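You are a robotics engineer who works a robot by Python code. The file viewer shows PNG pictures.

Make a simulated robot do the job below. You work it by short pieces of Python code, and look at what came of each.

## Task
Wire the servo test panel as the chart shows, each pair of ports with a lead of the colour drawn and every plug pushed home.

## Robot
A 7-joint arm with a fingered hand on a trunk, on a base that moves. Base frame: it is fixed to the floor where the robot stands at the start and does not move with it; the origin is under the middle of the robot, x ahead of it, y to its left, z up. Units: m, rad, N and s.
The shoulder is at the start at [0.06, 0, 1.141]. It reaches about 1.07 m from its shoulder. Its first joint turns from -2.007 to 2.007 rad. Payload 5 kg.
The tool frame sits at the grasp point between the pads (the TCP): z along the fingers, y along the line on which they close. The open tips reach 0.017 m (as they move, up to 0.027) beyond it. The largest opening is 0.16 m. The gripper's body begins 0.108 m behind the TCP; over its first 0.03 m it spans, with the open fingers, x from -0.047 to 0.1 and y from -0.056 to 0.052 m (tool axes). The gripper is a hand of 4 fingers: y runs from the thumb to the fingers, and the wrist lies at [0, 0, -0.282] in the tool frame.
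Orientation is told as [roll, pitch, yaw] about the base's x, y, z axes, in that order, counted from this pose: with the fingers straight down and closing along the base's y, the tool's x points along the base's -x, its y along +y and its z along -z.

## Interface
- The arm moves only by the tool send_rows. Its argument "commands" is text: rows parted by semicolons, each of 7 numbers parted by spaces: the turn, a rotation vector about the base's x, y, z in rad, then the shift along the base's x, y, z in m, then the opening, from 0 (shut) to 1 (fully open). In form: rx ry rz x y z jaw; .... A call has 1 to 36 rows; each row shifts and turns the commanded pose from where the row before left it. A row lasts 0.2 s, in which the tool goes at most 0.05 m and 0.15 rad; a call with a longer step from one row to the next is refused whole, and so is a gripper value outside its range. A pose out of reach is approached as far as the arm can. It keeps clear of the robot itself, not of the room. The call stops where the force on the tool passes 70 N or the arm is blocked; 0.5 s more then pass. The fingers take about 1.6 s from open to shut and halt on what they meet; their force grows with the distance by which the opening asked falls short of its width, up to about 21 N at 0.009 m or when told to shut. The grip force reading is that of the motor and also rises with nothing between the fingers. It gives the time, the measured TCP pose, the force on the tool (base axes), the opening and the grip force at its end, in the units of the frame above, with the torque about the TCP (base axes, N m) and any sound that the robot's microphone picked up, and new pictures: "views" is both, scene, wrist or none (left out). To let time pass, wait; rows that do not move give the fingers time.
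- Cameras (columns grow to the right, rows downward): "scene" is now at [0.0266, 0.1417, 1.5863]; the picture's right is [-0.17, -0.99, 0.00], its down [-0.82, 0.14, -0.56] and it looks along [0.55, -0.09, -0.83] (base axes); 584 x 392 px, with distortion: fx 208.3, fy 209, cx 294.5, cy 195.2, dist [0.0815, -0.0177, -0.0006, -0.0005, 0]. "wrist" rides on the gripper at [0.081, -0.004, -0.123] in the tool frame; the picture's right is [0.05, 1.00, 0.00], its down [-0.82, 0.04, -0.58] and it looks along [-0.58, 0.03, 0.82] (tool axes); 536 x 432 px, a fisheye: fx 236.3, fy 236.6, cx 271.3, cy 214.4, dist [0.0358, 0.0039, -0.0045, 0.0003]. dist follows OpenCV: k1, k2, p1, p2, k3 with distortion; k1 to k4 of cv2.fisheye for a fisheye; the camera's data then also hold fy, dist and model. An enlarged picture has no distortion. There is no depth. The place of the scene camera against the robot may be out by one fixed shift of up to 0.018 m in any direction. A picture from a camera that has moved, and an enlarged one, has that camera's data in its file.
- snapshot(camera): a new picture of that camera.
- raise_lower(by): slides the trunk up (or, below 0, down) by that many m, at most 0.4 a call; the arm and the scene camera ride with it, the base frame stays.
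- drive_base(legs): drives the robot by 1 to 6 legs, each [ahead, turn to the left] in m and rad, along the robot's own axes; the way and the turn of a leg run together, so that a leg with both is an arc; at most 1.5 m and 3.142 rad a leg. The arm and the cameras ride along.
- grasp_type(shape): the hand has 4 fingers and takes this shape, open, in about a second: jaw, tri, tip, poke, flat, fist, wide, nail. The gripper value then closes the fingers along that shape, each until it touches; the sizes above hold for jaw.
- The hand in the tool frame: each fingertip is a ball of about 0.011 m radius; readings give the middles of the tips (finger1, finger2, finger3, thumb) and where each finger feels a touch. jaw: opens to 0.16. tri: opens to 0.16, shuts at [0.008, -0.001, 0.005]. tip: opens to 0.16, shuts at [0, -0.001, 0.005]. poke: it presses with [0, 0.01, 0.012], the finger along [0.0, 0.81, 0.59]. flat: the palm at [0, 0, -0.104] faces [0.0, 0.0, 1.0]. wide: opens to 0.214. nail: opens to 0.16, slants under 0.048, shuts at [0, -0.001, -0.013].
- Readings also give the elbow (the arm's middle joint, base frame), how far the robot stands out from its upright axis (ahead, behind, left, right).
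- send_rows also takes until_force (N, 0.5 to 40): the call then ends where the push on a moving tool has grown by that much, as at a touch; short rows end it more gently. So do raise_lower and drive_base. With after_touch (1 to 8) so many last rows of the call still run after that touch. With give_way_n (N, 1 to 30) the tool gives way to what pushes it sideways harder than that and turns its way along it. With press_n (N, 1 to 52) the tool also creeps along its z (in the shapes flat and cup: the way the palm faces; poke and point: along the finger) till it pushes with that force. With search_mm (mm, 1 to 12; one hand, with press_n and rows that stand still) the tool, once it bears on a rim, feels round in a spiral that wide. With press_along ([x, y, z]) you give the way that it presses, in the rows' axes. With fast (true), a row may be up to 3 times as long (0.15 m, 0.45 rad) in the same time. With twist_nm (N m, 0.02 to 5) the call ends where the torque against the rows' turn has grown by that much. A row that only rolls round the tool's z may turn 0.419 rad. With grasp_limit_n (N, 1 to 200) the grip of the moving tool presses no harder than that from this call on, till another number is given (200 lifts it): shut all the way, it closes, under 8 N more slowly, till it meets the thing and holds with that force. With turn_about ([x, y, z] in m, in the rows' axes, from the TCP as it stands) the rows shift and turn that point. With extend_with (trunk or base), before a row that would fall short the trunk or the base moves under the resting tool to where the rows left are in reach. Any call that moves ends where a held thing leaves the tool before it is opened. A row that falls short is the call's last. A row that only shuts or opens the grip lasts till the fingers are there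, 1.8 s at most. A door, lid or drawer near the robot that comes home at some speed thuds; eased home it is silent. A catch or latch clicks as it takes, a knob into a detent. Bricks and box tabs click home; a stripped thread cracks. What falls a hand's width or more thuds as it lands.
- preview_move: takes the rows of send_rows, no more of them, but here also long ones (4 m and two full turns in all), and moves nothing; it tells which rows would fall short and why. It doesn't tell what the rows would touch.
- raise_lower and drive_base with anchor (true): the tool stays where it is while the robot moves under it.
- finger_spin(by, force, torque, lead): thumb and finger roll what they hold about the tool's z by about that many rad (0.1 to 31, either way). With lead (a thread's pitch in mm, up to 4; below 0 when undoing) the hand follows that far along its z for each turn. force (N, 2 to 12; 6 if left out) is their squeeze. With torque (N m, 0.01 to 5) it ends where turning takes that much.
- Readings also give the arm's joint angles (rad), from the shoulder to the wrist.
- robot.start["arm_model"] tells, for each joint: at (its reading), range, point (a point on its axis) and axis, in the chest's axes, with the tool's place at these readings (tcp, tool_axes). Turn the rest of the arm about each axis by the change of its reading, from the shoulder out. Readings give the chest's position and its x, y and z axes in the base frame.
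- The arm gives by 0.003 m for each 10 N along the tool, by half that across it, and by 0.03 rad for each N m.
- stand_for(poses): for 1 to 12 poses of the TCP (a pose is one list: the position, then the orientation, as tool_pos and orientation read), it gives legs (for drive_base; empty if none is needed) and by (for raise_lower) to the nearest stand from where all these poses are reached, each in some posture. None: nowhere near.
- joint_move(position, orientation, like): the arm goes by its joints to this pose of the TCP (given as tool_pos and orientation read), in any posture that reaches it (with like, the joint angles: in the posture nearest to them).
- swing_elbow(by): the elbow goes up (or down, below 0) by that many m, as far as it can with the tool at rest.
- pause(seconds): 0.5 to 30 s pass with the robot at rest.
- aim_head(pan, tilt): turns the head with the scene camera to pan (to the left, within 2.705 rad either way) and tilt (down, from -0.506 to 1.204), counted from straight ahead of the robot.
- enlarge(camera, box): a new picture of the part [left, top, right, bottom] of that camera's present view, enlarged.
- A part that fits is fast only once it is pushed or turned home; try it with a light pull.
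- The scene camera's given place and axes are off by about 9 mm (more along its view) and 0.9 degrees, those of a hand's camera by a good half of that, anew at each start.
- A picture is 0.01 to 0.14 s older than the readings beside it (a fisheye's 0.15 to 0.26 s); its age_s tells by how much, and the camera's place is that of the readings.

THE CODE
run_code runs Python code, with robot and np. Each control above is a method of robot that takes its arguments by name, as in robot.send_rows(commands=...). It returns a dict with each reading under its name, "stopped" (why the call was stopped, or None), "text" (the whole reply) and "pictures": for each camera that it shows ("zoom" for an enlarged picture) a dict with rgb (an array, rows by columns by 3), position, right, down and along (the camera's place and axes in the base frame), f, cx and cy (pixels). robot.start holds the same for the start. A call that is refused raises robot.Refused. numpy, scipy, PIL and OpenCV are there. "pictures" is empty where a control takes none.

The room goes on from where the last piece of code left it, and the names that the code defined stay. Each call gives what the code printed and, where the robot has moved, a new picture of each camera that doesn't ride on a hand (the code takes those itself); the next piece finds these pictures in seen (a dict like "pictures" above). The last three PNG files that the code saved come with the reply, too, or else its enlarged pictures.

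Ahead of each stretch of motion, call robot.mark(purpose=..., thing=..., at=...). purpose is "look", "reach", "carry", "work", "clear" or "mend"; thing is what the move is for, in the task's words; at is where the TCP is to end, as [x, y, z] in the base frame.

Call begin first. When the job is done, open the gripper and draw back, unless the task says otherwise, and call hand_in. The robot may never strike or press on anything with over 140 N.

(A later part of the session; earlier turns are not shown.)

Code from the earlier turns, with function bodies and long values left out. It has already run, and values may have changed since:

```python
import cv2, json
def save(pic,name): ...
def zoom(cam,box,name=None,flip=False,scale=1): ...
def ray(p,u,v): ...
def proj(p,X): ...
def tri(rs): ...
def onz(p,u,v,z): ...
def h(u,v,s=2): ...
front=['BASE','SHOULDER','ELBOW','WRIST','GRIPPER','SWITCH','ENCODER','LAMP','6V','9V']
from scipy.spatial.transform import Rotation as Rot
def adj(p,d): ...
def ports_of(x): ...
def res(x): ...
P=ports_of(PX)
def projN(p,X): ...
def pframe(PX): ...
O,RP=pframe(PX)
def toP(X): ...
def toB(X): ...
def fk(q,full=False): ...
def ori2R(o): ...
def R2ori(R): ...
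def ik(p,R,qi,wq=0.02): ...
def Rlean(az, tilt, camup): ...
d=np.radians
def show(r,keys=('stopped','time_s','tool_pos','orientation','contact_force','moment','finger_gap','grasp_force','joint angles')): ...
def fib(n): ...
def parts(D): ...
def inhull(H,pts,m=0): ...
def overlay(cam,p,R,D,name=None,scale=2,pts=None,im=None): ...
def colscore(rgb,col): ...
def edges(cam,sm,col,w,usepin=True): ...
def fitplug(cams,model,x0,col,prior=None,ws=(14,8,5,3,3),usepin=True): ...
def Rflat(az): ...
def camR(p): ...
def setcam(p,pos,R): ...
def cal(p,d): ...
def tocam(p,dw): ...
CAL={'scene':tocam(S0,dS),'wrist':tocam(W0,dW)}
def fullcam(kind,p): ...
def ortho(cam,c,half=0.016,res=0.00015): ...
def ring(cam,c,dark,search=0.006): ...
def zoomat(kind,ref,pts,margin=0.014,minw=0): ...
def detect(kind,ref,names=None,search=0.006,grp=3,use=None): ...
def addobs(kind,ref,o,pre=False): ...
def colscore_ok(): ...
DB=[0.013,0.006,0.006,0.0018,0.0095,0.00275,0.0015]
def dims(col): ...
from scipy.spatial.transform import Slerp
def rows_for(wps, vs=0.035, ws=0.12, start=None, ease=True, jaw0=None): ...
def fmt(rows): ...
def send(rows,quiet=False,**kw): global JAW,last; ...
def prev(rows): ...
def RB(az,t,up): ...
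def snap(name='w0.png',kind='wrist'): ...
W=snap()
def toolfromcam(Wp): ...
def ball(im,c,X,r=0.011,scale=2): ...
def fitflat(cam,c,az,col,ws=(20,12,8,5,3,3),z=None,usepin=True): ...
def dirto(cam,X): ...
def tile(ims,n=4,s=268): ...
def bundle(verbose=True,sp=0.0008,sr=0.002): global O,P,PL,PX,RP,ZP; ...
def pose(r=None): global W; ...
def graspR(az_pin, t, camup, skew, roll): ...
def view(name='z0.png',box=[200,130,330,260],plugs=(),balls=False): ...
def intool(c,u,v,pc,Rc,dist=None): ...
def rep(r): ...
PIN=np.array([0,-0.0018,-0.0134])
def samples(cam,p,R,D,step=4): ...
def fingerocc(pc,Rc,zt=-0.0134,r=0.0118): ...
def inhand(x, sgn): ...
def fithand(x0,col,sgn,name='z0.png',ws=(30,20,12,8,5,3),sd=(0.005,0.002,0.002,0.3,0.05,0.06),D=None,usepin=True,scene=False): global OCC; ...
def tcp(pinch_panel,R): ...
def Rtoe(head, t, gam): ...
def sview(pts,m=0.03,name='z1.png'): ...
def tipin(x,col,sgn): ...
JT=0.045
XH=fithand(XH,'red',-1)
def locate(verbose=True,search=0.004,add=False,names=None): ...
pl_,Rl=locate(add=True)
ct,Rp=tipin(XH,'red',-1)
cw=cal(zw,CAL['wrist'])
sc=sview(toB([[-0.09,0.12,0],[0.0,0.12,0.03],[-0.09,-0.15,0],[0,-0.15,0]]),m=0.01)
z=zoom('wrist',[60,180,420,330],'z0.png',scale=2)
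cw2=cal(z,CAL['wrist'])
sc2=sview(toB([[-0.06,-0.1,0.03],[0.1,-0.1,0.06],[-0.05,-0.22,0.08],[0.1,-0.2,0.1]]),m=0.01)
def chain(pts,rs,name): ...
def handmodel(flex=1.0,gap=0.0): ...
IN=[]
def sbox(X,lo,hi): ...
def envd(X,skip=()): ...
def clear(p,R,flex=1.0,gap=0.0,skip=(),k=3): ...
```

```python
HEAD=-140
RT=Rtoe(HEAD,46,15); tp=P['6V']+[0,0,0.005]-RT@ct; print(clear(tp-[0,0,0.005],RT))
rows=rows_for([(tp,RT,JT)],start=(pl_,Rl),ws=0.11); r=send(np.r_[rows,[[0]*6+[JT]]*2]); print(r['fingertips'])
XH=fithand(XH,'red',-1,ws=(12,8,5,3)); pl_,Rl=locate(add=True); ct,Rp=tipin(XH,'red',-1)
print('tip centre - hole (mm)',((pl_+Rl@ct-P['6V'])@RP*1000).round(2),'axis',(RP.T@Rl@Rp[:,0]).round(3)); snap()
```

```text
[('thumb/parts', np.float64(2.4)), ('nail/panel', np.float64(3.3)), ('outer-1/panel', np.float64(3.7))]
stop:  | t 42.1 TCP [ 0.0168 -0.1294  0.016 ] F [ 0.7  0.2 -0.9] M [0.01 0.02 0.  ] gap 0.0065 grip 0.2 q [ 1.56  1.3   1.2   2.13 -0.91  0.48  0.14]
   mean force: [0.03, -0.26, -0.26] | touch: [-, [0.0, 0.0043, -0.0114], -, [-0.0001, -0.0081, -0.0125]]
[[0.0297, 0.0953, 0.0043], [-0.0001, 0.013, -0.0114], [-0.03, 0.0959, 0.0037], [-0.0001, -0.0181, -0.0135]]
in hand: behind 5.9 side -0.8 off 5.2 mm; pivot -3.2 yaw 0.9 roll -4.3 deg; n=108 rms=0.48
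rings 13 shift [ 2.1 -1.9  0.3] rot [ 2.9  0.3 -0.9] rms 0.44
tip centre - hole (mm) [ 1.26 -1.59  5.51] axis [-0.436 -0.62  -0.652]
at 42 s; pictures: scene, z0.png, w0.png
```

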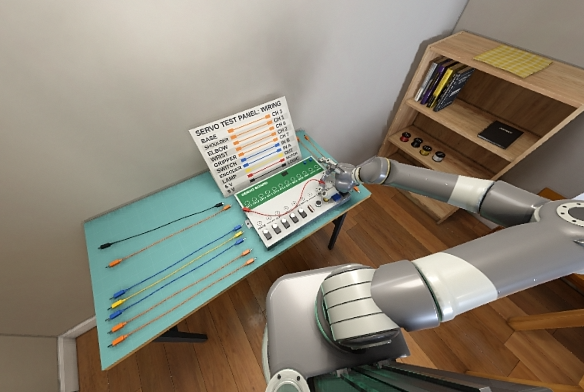

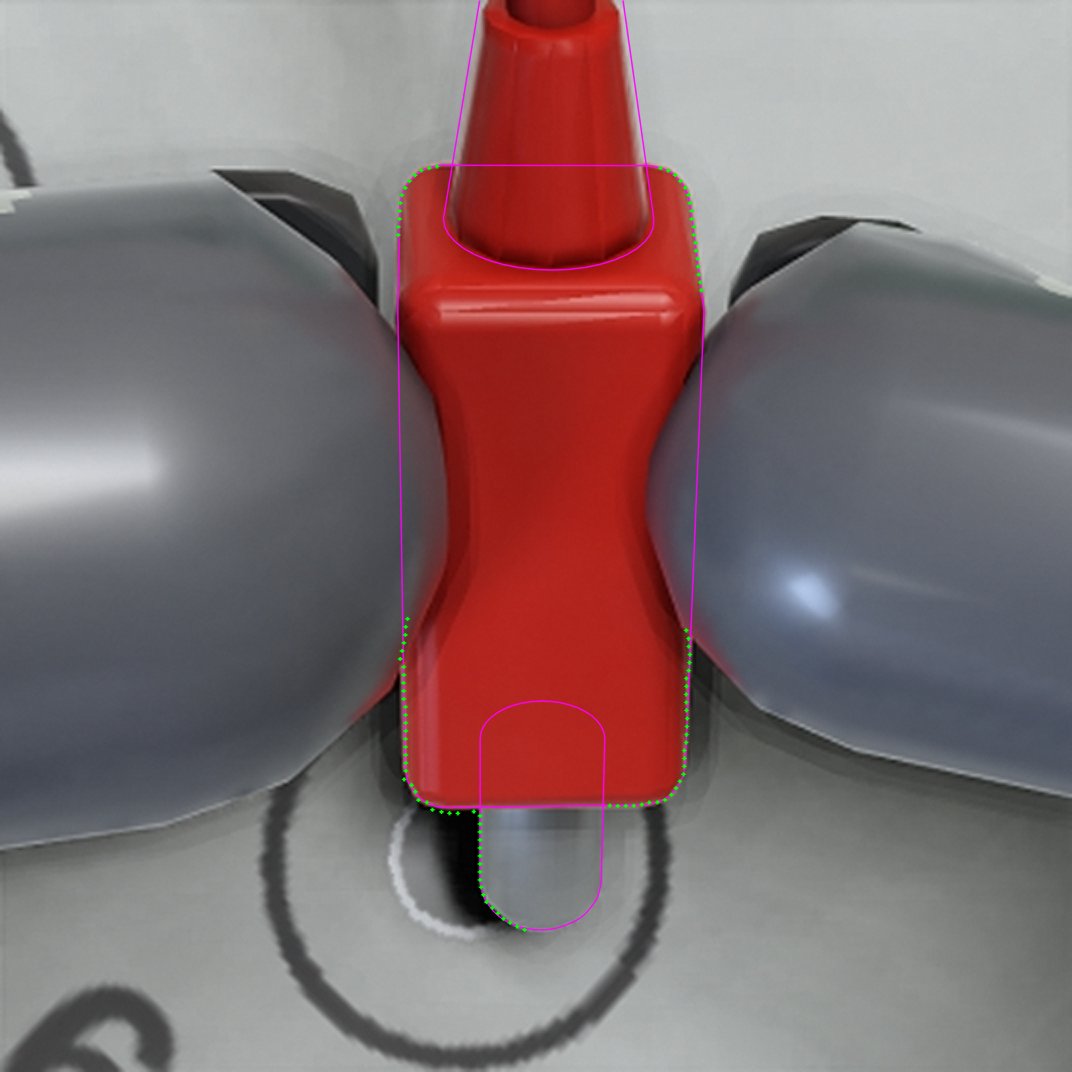

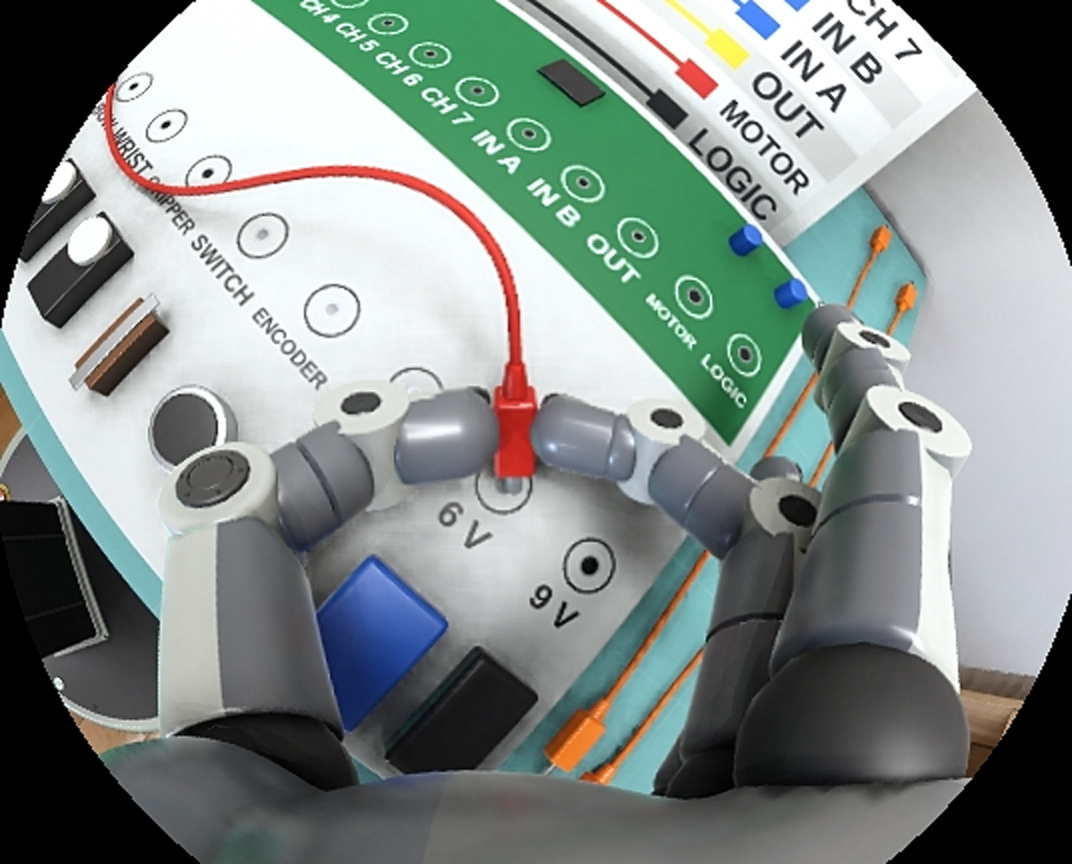

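```python
robot.mark(purpose='work',thing='red plug into 6 V',at=(P['6V']+[0,0,0.006]).tolist())
e=P['6V']-(pl_+Rl@ct)
rows=[[0,0,0,e[0],e[1],-0.001,JT]]+[[0,0,0,0,0,-0.001,JT]]*8
r=send(rows,until_force=2.0)
XH=fithand(XH,'red',-1,ws=(12,8,5,3)); pl_,Rl=locate(); ct,Rp=tipin(XH,'red',-1)
print('tip centre - hole (mm)',((pl_+Rl@ct-P['6V'])@RP*1000).round(2),'axis',(RP.T@Rl@Rp[:,0]).round(3))
```

```text
stop: stopped in row 5: the force on the tool changed by as much as was aske | t 43.7 TCP [ 0.0157 -0.1271  0.0148] F [0.2 0.3 1.1] M [ 0.04  0.08 -0.01] gap 0.0075 grip 0.1 q [ 1.56  1.3   1.19  2.14 -0.91  0.47  0.14]
   touch: [-, [0.0007, 0.0056, -0.012], -, [0.0001, -0.007, -0.0132]]
in hand: behind 6.0 side -0.7 off 4.7 mm; pivot -3.4 yaw 0.8 roll -3.3 deg; n=112 rms=0.45
rings 13 shift [ 2.3 -1.5  0.2] rot [ 2.7  1.  -1. ] rms 0.42
tip centre - hole (mm) [-0.89 -0.9   2.85] axis [-0.442 -0.619 -0.649]
at 44 s; pictures: scene, z0.png
```

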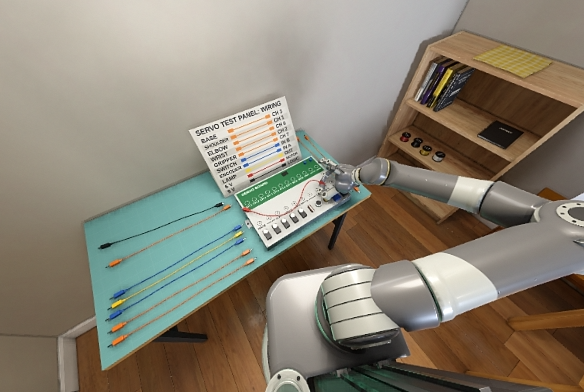

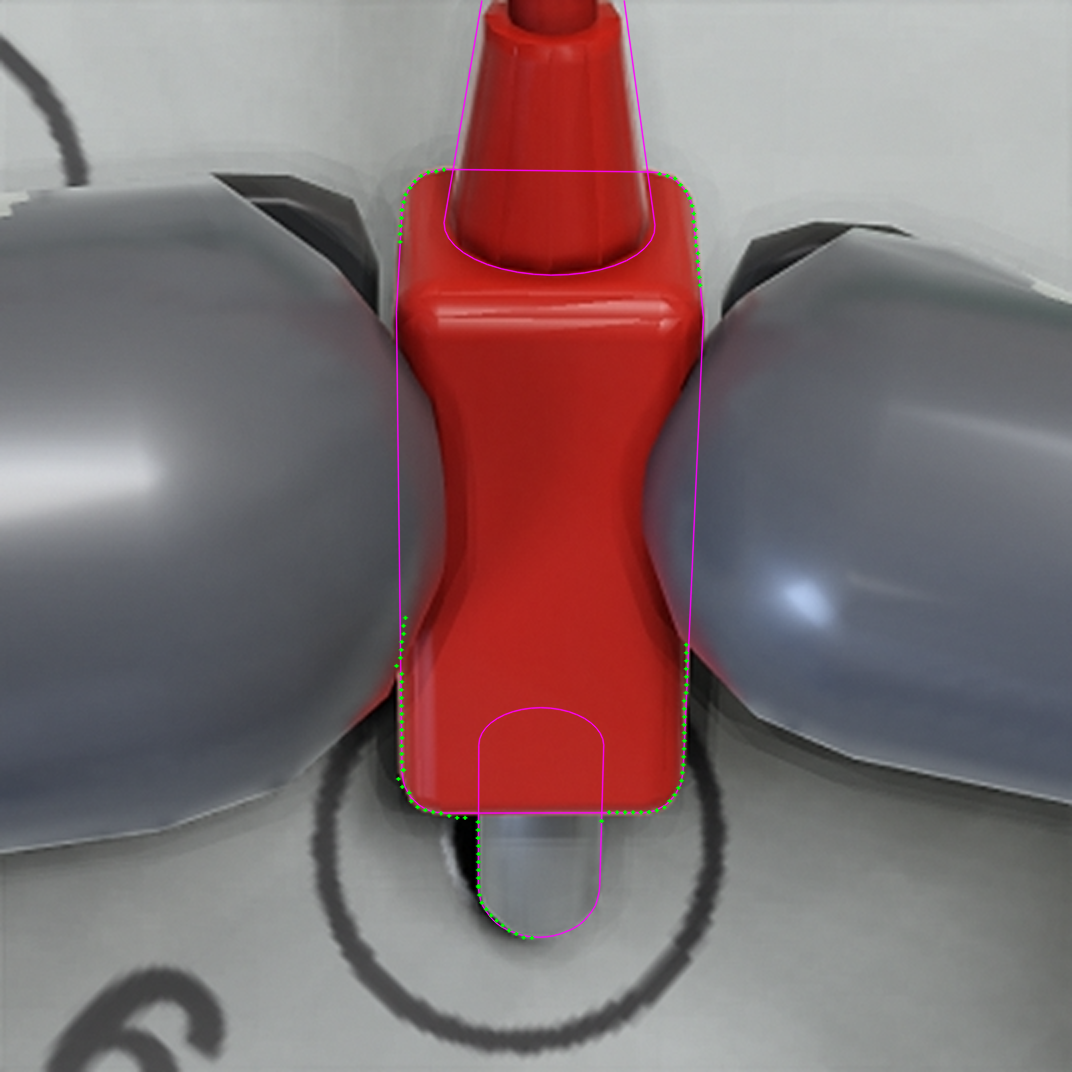

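```python
e=P['6V']-(pl_+Rl@ct); hv=RP@np.array([np.cos(d(HEAD)),np.sin(d(HEAD)),0]); e=e-hv*0.0004
rows=[[0,0,0,e[0],e[1],0,JT],[0,0,0,0,0,0,JT]]+[[0,0,0,0,0,-0.0007,JT]]*6
r=send(rows,until_force=2.0)
XH=fithand(XH,'red',-1,ws=(12,8,5,3)); pl_,Rl=locate(); ct,Rp=tipin(XH,'red',-1)
print('tip centre - hole (mm)',((pl_+Rl@ct-P['6V'])@RP*1000).round(2),'axis',(RP.T@Rl@Rp[:,0]).round(3)); print(clear(pl_,Rl))
```

```text
stop: stopped in row 6: the force on the tool changed by as much as was aske | t 45.4 TCP [ 0.0173 -0.1269  0.0122] F [ 1.2 -0.5 -0.1] M [ 0.04  0.06 -0.02] gap 0.007 grip 0.0 q [ 1.56  1.3   1.19  2.14 -0.91  0.47  0.15]
   touch: [-, [0.0002, 0.0038, -0.0124], -, [0.0001, -0.0081, -0.0122]]
in hand: behind 5.9 side -0.8 off 4.7 mm; pivot -3.5 yaw 0.9 roll -2.1 deg; n=112 rms=0.45
rings 13 shift [ 3.  -1.2  0.1] rot [ 0.8  1.5 -2.2] rms 0.47
tip centre - hole (mm) [1.13 0.04 2.01] axis [-0.441 -0.62  -0.648]
[('thumb/parts', np.float64(4.1)), ('nail/panel', np.float64(4.5)), ('outer-1/panel', np.float64(4.9))]
at 45 s; pictures: scene, z0.png
```

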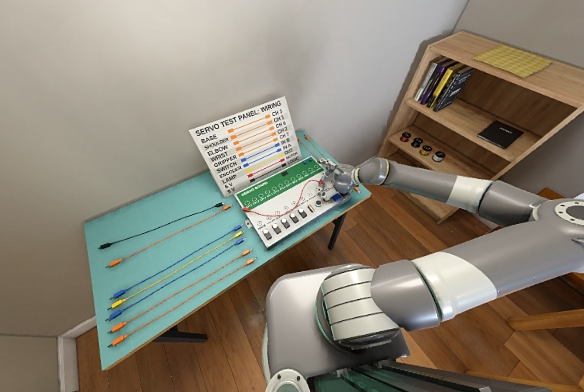

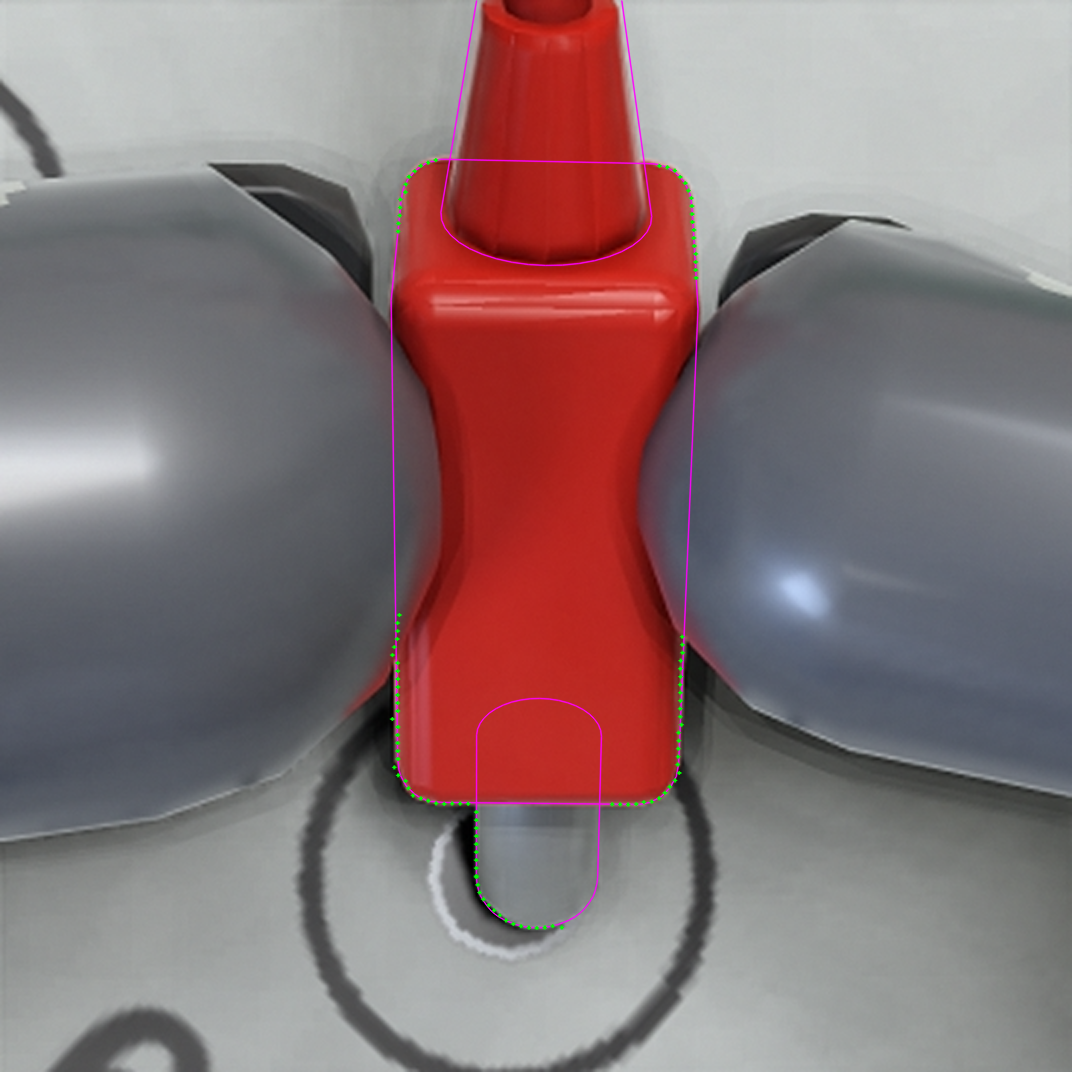

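```python
def arc(p0,R0,x0,R1,ph1,tgt,col,sgn,n,jaw):
    c0=p0+R0@tipin(x0,col,sgn)[0]; sl=Slerp([0,1],Rot.from_matrix(np.array([R0,R1]))); ps=[];Rs=[]
    for s in np.linspace(0,1,n+1):
        x=np.array(x0); x[3]=x0[3]+(ph1-x0[3])*s; R=sl(s).as_matrix()
        c=c0+(tgt-c0)*np.array([min(1,3*s),min(1,3*s),s]); ps.append(c-R@tipin(x,col,sgn)[0]); Rs.append(R)
    Q=Rot.from_matrix(np.array(Rs)); return np.c_[(Q[1:]*Q[:-1].inv()).as_rotvec(),np.diff(ps,axis=0),np.full(n,jaw)],ps,Rs
rows,ps,Rs=arc(pl_,Rl,XH,Rtoe(HEAD,38,12),d(20),P['6V']+hv*0.0006+[0,0,0.001],'red',-1,7,JT); print(clear(ps[-1],Rs[-1]))
r=send(np.r_[rows,[[0]*6+[JT]]*2])
x_=XH.copy(); x_[3]=d(10)
XH2=fithand(x_,'red',-1,ws=(40,30,20,12,8,5,3)); pl_,Rl=locate(); ct,Rp=tipin(XH2,'red',-1)
print('tip centre - hole (mm)',((pl_+Rl@ct-P['6V'])@RP*1000).round(2),'axis',(RP.T@Rl@Rp[:,0]).round(3)); print(clear(pl_,Rl))
sc=sview([P['6V']],0.04)
```

```text
[('outer-1/panel', np.float64(7.2)), ('nail/panel', np.float64(7.6)), ('thumb/parts', np.float64(9.3))]
stop:  | t 47.2 TCP [ 0.0111 -0.1322  0.0143] F [ 0.1  0.4 -0.3] M [ 0.01  0.02 -0.04] gap 0.007 grip 0.1 q [ 1.48  1.12  1.15  2.15 -0.9   0.46  0.29]
   mean force: [0.18, -0.24, 0.06] | touch: [-, [0.0002, 0.0043, -0.0121], -, [0.0006, -0.0069, -0.0135]]
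in hand: behind 7.1 side -0.8 off 4.2 mm; pivot 13.5 yaw 0.8 roll -2.1 deg; n=76 rms=0.68
rings 12 shift [ 0.7 -2.3 -0.5] rot [ 2.3 -2.3 -1.4] rms 0.42
tip centre - hole (mm) [-4.37 -2.76  1.71] axis [-0.361 -0.536 -0.763]
[('outer-1/panel', np.float64(7.6)), ('nail/panel', np.float64(7.7)), ('thumb/parts', np.float64(8.7))]
at 47 s; pictures: scene, z0.png, z1.png
```

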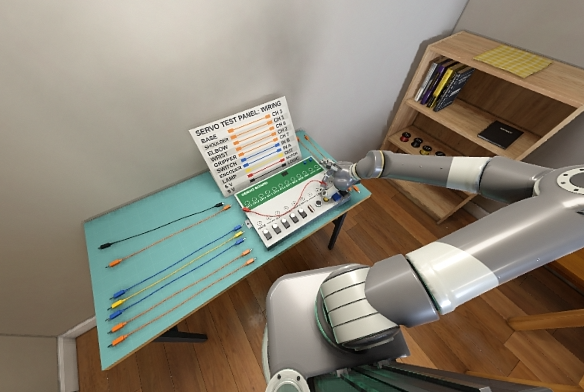

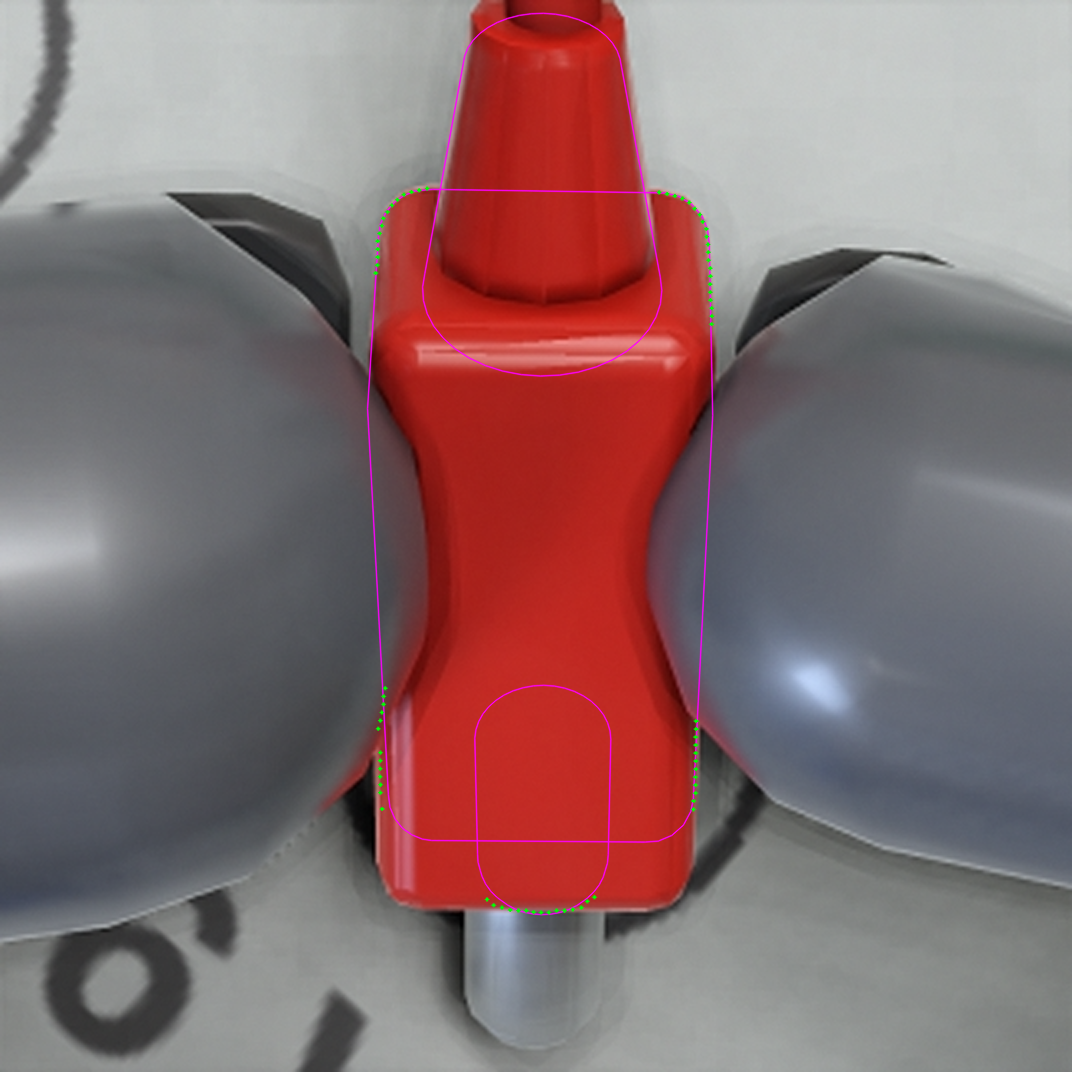

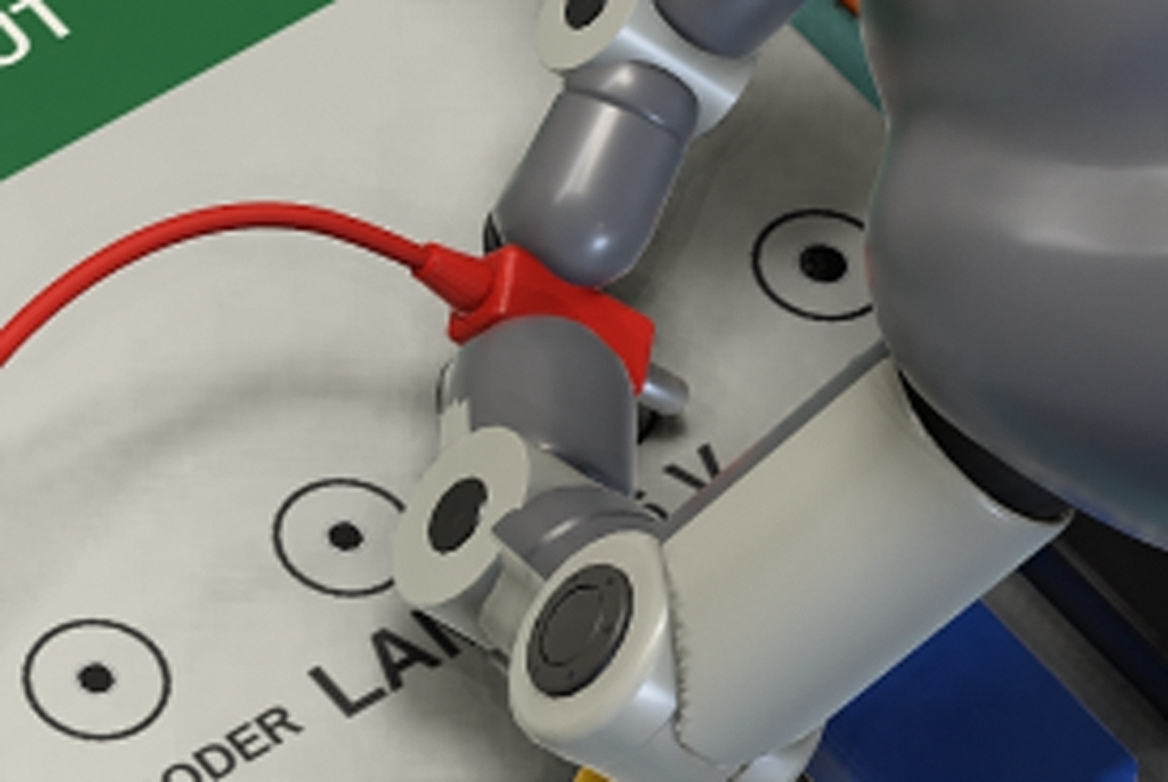

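```python
XH=fithand(XH,'red',-1,ws=(12,8,5,3),name=None)
# the panel's right edge from the present wrist view
pl_,Rl=locate(); z=zoom('wrist',[250,130,460,340],'z1.png',scale=2); cz=cal(z,CAL['wrist'])
im=cv2.resize(cz['rgb'],None,fx=2,fy=2,interpolation=cv2.INTER_CUBIC).copy()
def truecam(c,pl_,Rl):
    pc,Rc=toolfromcam(W); Q=Rl@Rc.T; return setcam(c,pl_+Q@(c['position']-pc),Q@camR(c))
ct_=truecam(cz,pl_,Rl)
u=projN(ct_,toB([[-0.103,-0.209,0],[0.186,-0.209,0],[0.186,0,0]])); cv2.polylines(im,[np.round((u+.5)*2-.5).astype(np.int32)],False,(255,0,255),1,cv2.LINE_AA); save(im,'z1.png')
for lean in(0,20,35):
  for gam in(3,6):
    R=Rtoe(-90,-lean,gam); print(lean,gam,clear(tcp([0.135,-0.222,0.0],R),R))
```

```text
in hand: behind 5.8 side -0.7 off 4.5 mm; pivot -3.0 yaw 0.8 roll -2.7 deg; n=111 rms=0.37
rings 12 shift [ 0.7 -2.3 -0.5] rot [ 2.3 -2.3 -1.4] rms 0.42
0 3 [('thumb/panel', np.float64(1.9)), ('finger/panel', np.float64(2.0)), ('outer+1/chart', np.float64(4.0))]
0 6 [('thumb/panel', np.float64(1.7)), ('finger/panel', np.float64(2.0)), ('outer+1/chart', np.float64(4.0))]
20 3 [('thumb/panel', np.float64(-0.1)), ('finger/panel', np.float64(1.7)), ('outer+1/table', np.float64(3.5))]
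20 6 [('thumb/panel', np.float64(-1.2)), ('finger/panel', np.float64(2.1)), ('outer+1/chart', np.float64(6.5))]
35 3 [('thumb/panel', np.float64(-2.6)), ('outer+1/table', np.float64(-1.3)), ('finger/panel', np.float64(0.7))]
35 6 [('thumb/panel', np.float64(-3.8)), ('finger/panel', np.float64(1.4)), ('outer+1/table', np.float64(3.9))]
at 47 s; pictures: z1.png
```

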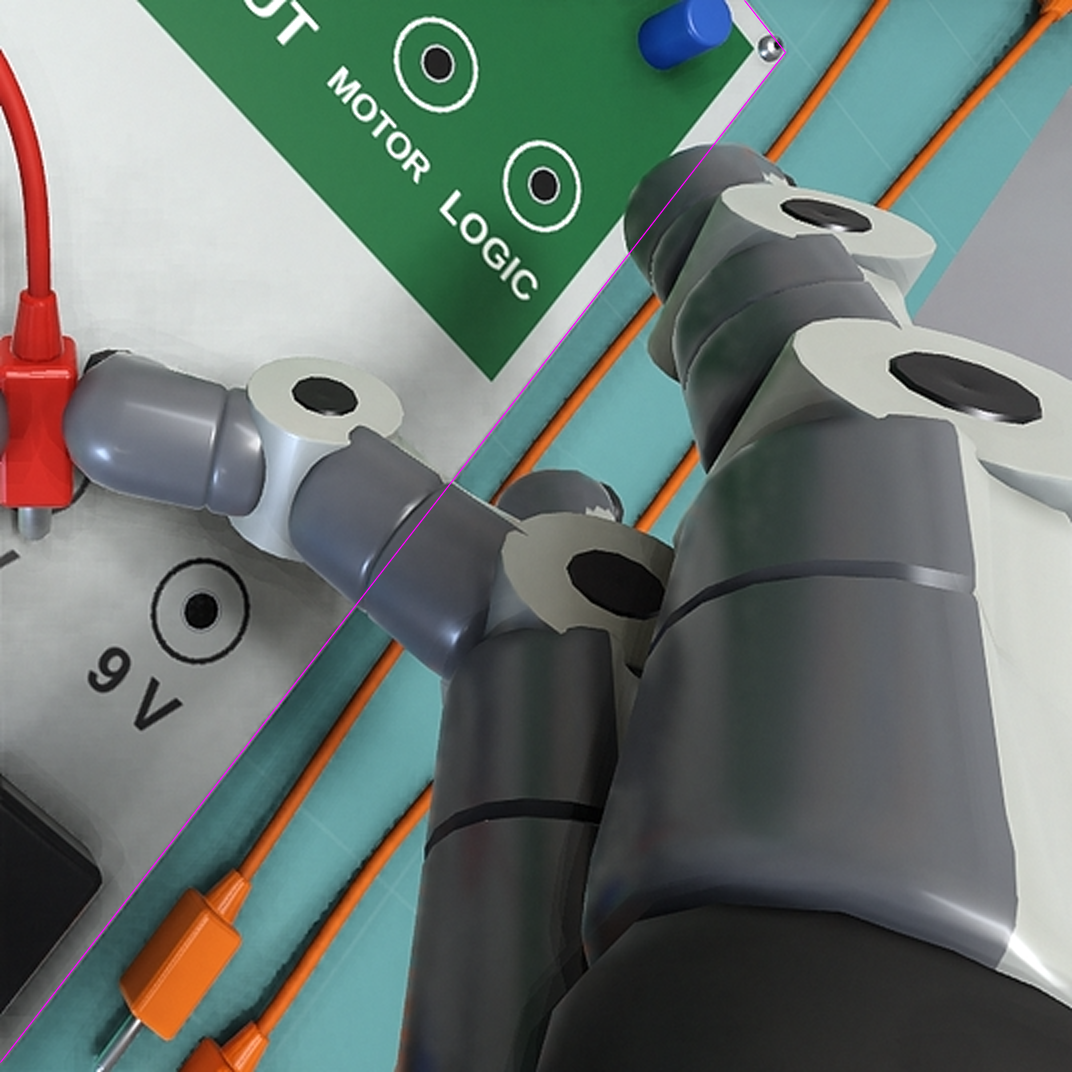

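```python
robot.mark(purpose='mend',thing='red plug, turn it pin-down on the panel edge',at=toB([0.13,-0.222,-0.01]).tolist())
Rm=Rtoe(-115,20,7); RC=Rtoe(-90,0,4)
rows=rows_for([(tcp([0.03,-0.15,0.055],Rtoe(-132,32,10)),Rtoe(-132,32,10),JT),(tcp([0.09,-0.205,0.055],Rtoe(-105,10,5)),Rtoe(-105,10,5),JT),(tcp([0.128,-0.2215,0.019],RC),RC,JT)],start=(pl_,Rl))
r=send(np.r_[rows,[[0]*6+[JT]]]); pl_,Rl=locate(add=True); print('pinch',(toP(pl_+Rl@PIN)*1000).round(1),clear(pl_,Rl))
XH=fithand(XH,'red',-1,ws=(12,8,5,3)); snap()
sc=sview([pl_],0.06)
```

```text
stop:  | t 50.0 TCP [ 0.1293 -0.2182  0.0049] F [ 0.6  0.3 -1. ] M [ 0.   -0.03  0.  ] gap 0.007 grip 0.0 q [ 0.77  1.08  0.94  1.46 -1.26  1.2  -0.39]
   touch: [-, [-0.0004, 0.0046, -0.0119], -, [0.0005, -0.0067, -0.0137]]
rings 4 shift [ 2.  -0.4 -1.4] rot [ 0.6 -2.   0.3] rms 0.49
pinch [ 127.7 -219.9   16.8] [('nail/panel', np.float64(5.0)), ('outer+1/chart', np.float64(5.4)), ('thumb/panel', np.float64(8.3))]
in hand: behind 5.9 side -0.7 off 5.0 mm; pivot -3.0 yaw 0.8 roll -3.8 deg; n=121 rms=0.50
at 50 s; pictures: scene, z0.png, w0.png, z1.png
```

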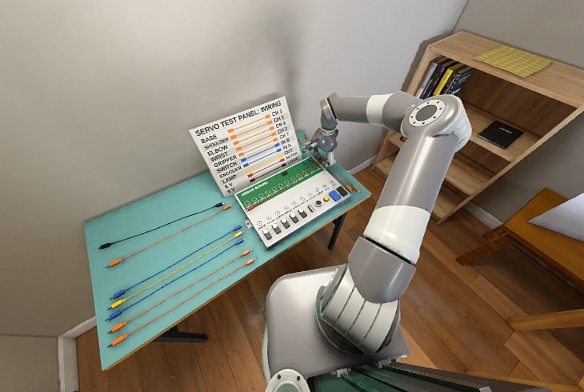

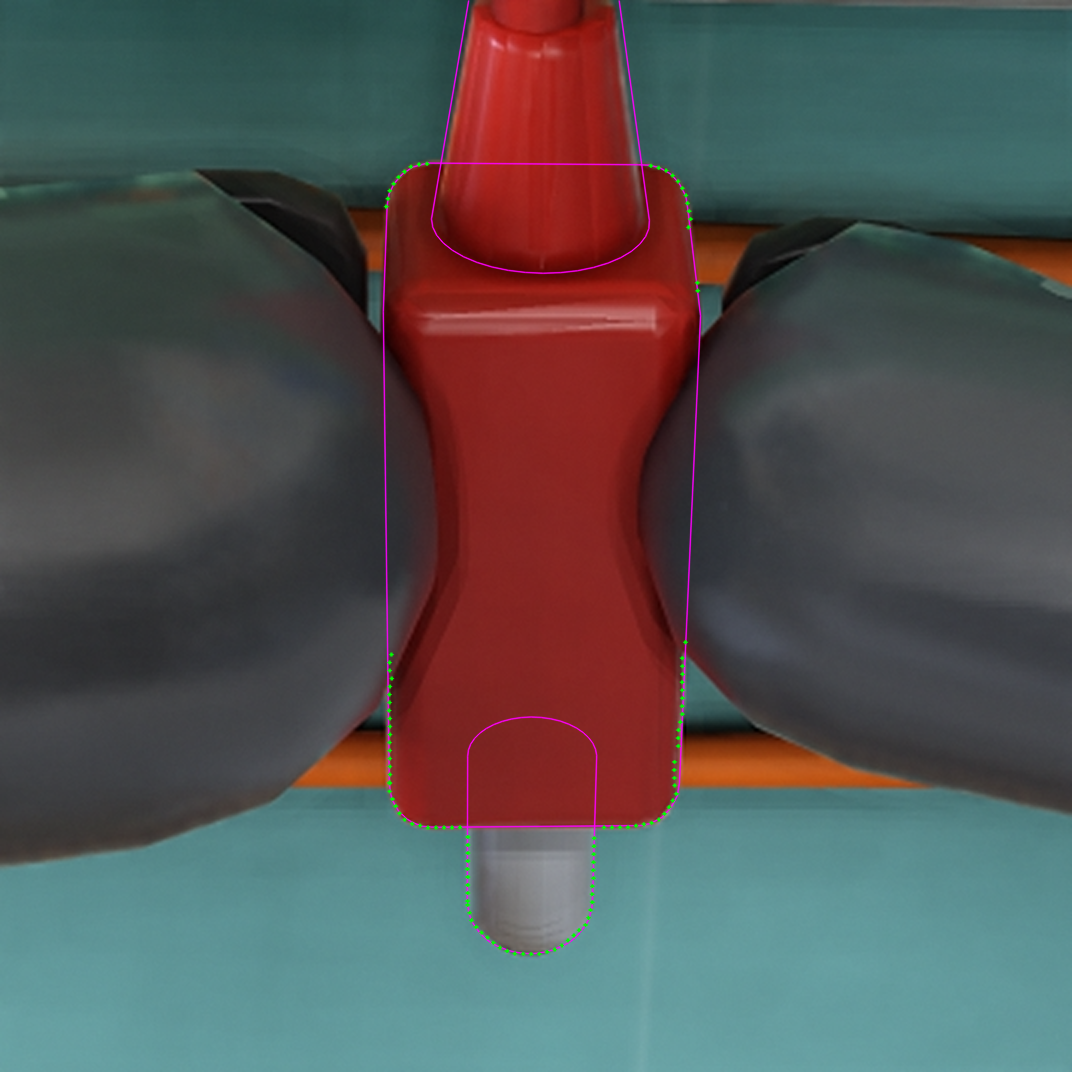

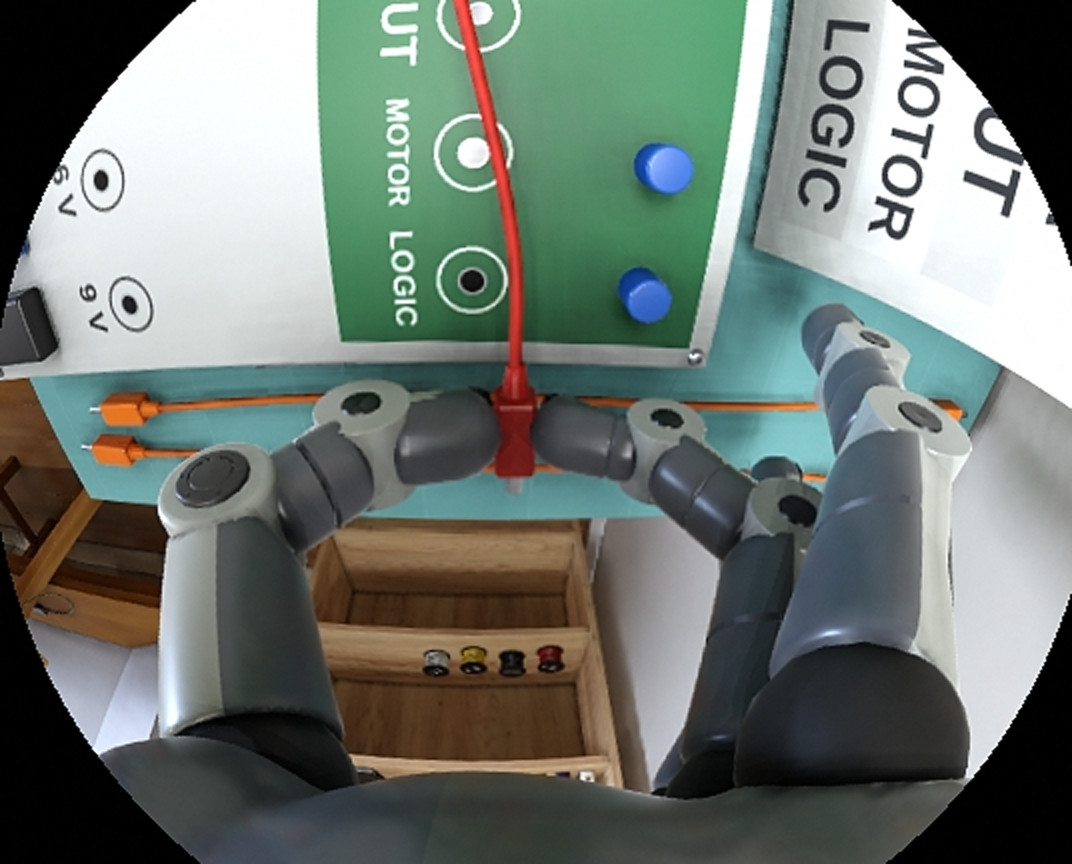

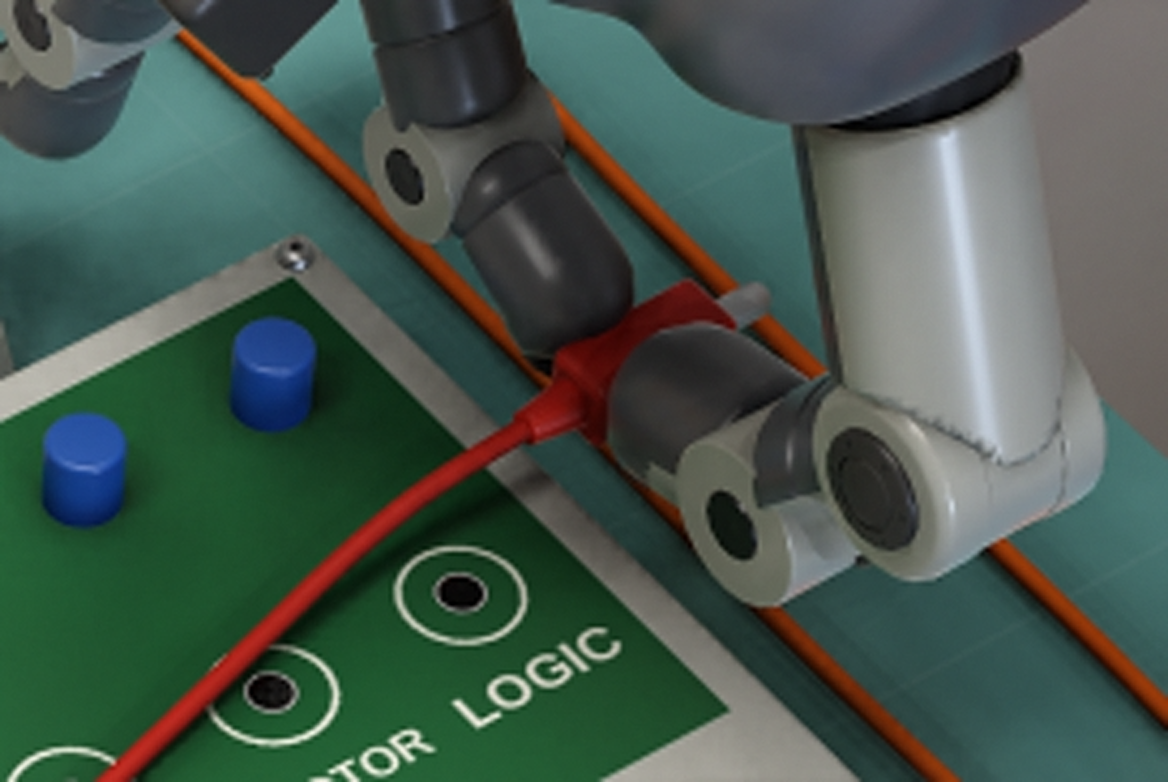

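```python
dv=RP@[0,-0.0012,-0.003]
r=send([[0,0,0,*dv,JT]]+[[0,0,0,0,0,-0.0015,JT]]*8+[[0]*6+[JT]]*3,until_force=12)
pl_,Rl=locate(); print('pinch',(toP(pl_+Rl@PIN)*1000).round(1),clear(pl_,Rl))
c=view('z0.png',box=[228,165,292,255]); sc=sview([pl_+Rl@PIN],0.035)
```

```text
stop:  | t 52.6 TCP [ 0.1303 -0.2212 -0.0101] F [ 0.2 -0.3  1.8] M [0.04 0.03 0.  ] gap 0.0065 grip 0.1 q [ 0.76  1.1   0.93  1.45 -1.26  1.18 -0.39]
   mean force: [0.05, -0.45, 0.67] | touch: [-, [0.0003, 0.0042, -0.0119], -, [0.0003, -0.007, -0.013]]
rings 3 shift [ 1.5 -1.7 -1.9] rot [ 0.  -2.1 -0.2] rms 0.65
pinch [ 127.4 -222.1    2.7] [('thumb/panel', np.float64(2.3)), ('finger/panel', np.float64(2.3)), ('outer+1/chart', np.float64(4.5))]
at 53 s; pictures: scene, z0.png, z1.png
```

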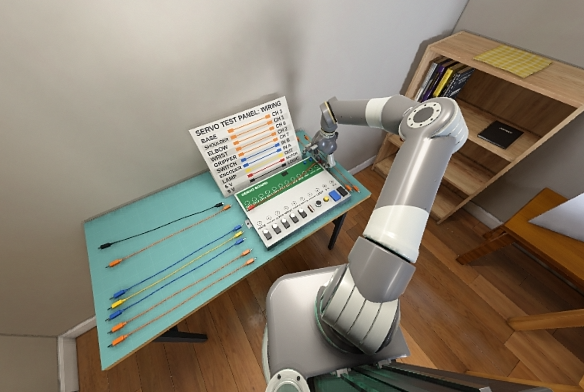

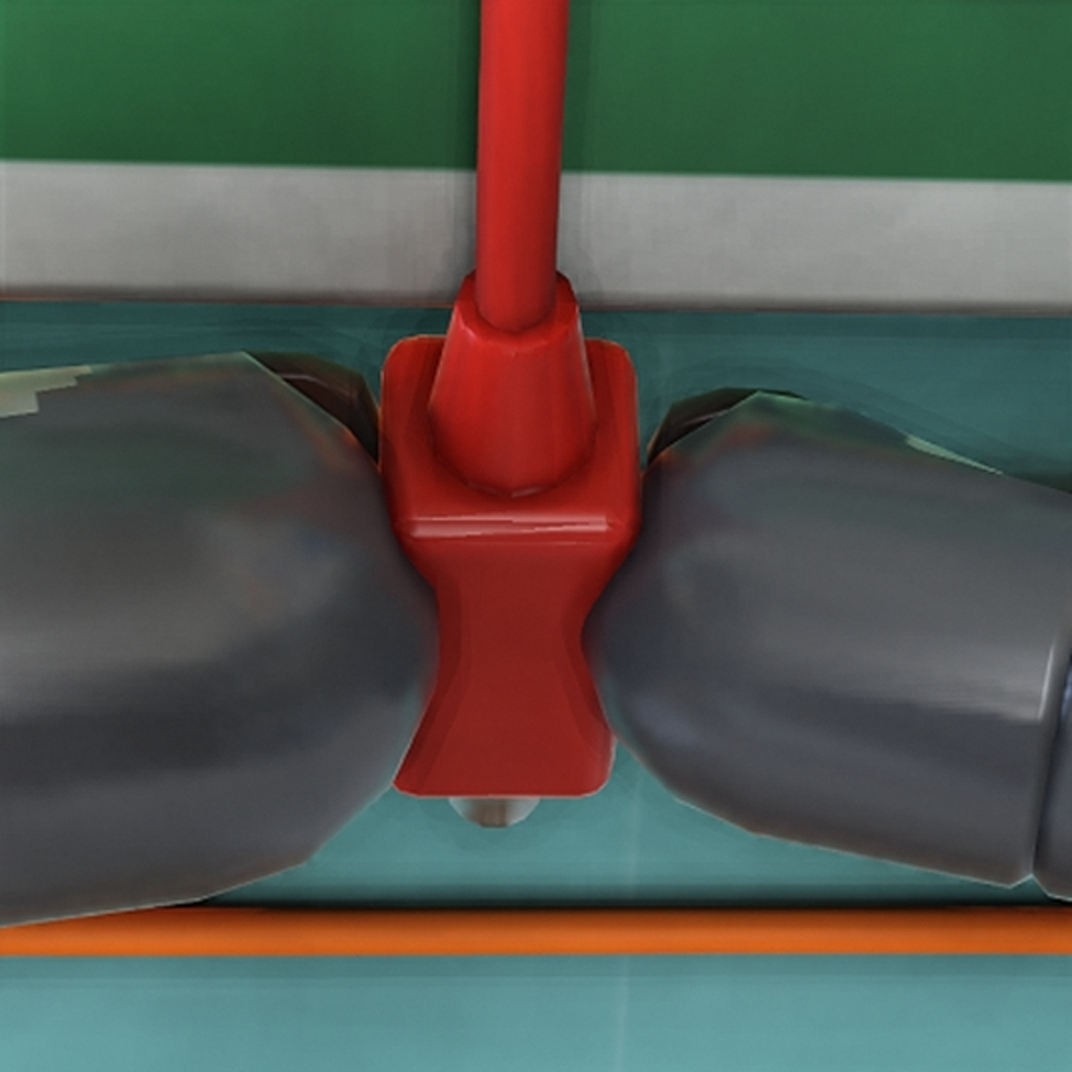

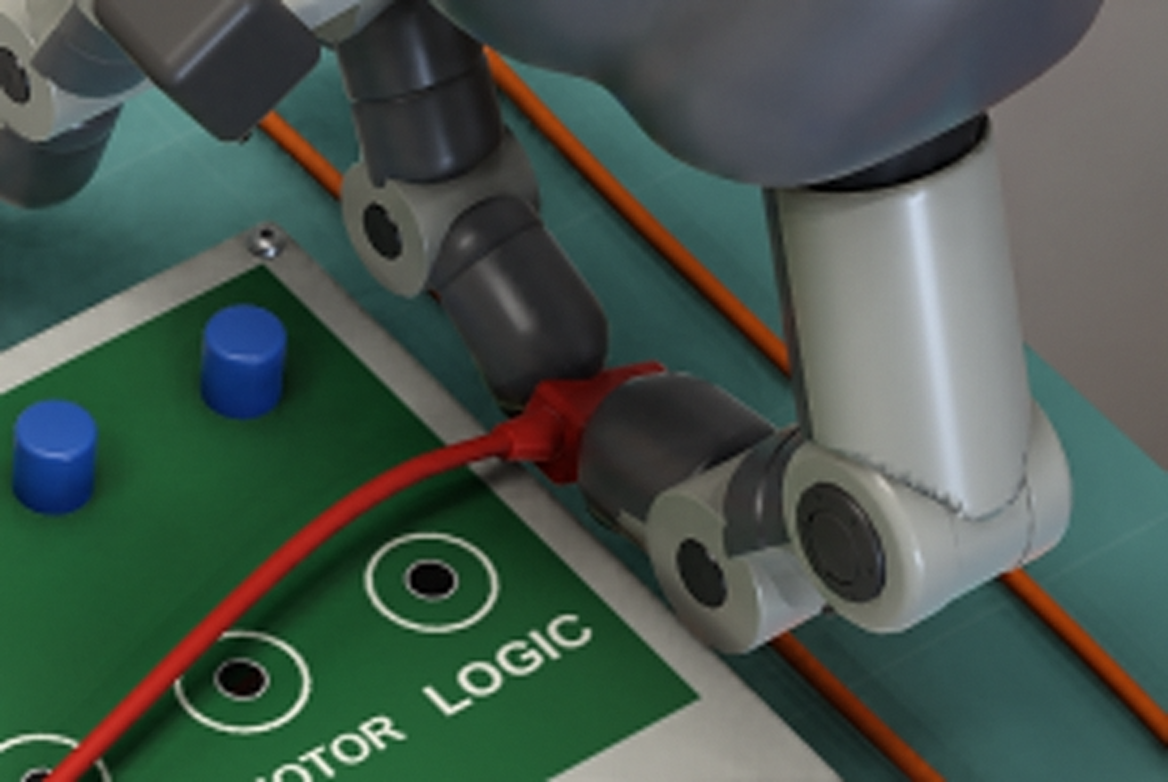

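```python
x_=XH.copy(); x_[3]=d(22)
XH=fithand(x_,'red',-1,ws=(40,30,20,12,8,5,3))
p_,R_=inhand(XH,-1); overlay(sc,pl_+Rl@p_,Rl@R_,DB,name='z1.png')
print(toP(pl_+Rl@(p_+R_@[-0.022,0,-0.0026]))*1000)
```

```text
in hand: behind 5.5 side -1.1 off 2.9 mm; pivot 21.5 yaw -1.4 roll -3.3 deg; n=95 rms=0.45
[ 126.29085124 -204.79139724    3.59350698]
at 53 s; pictures: z0.png, z1.png
```

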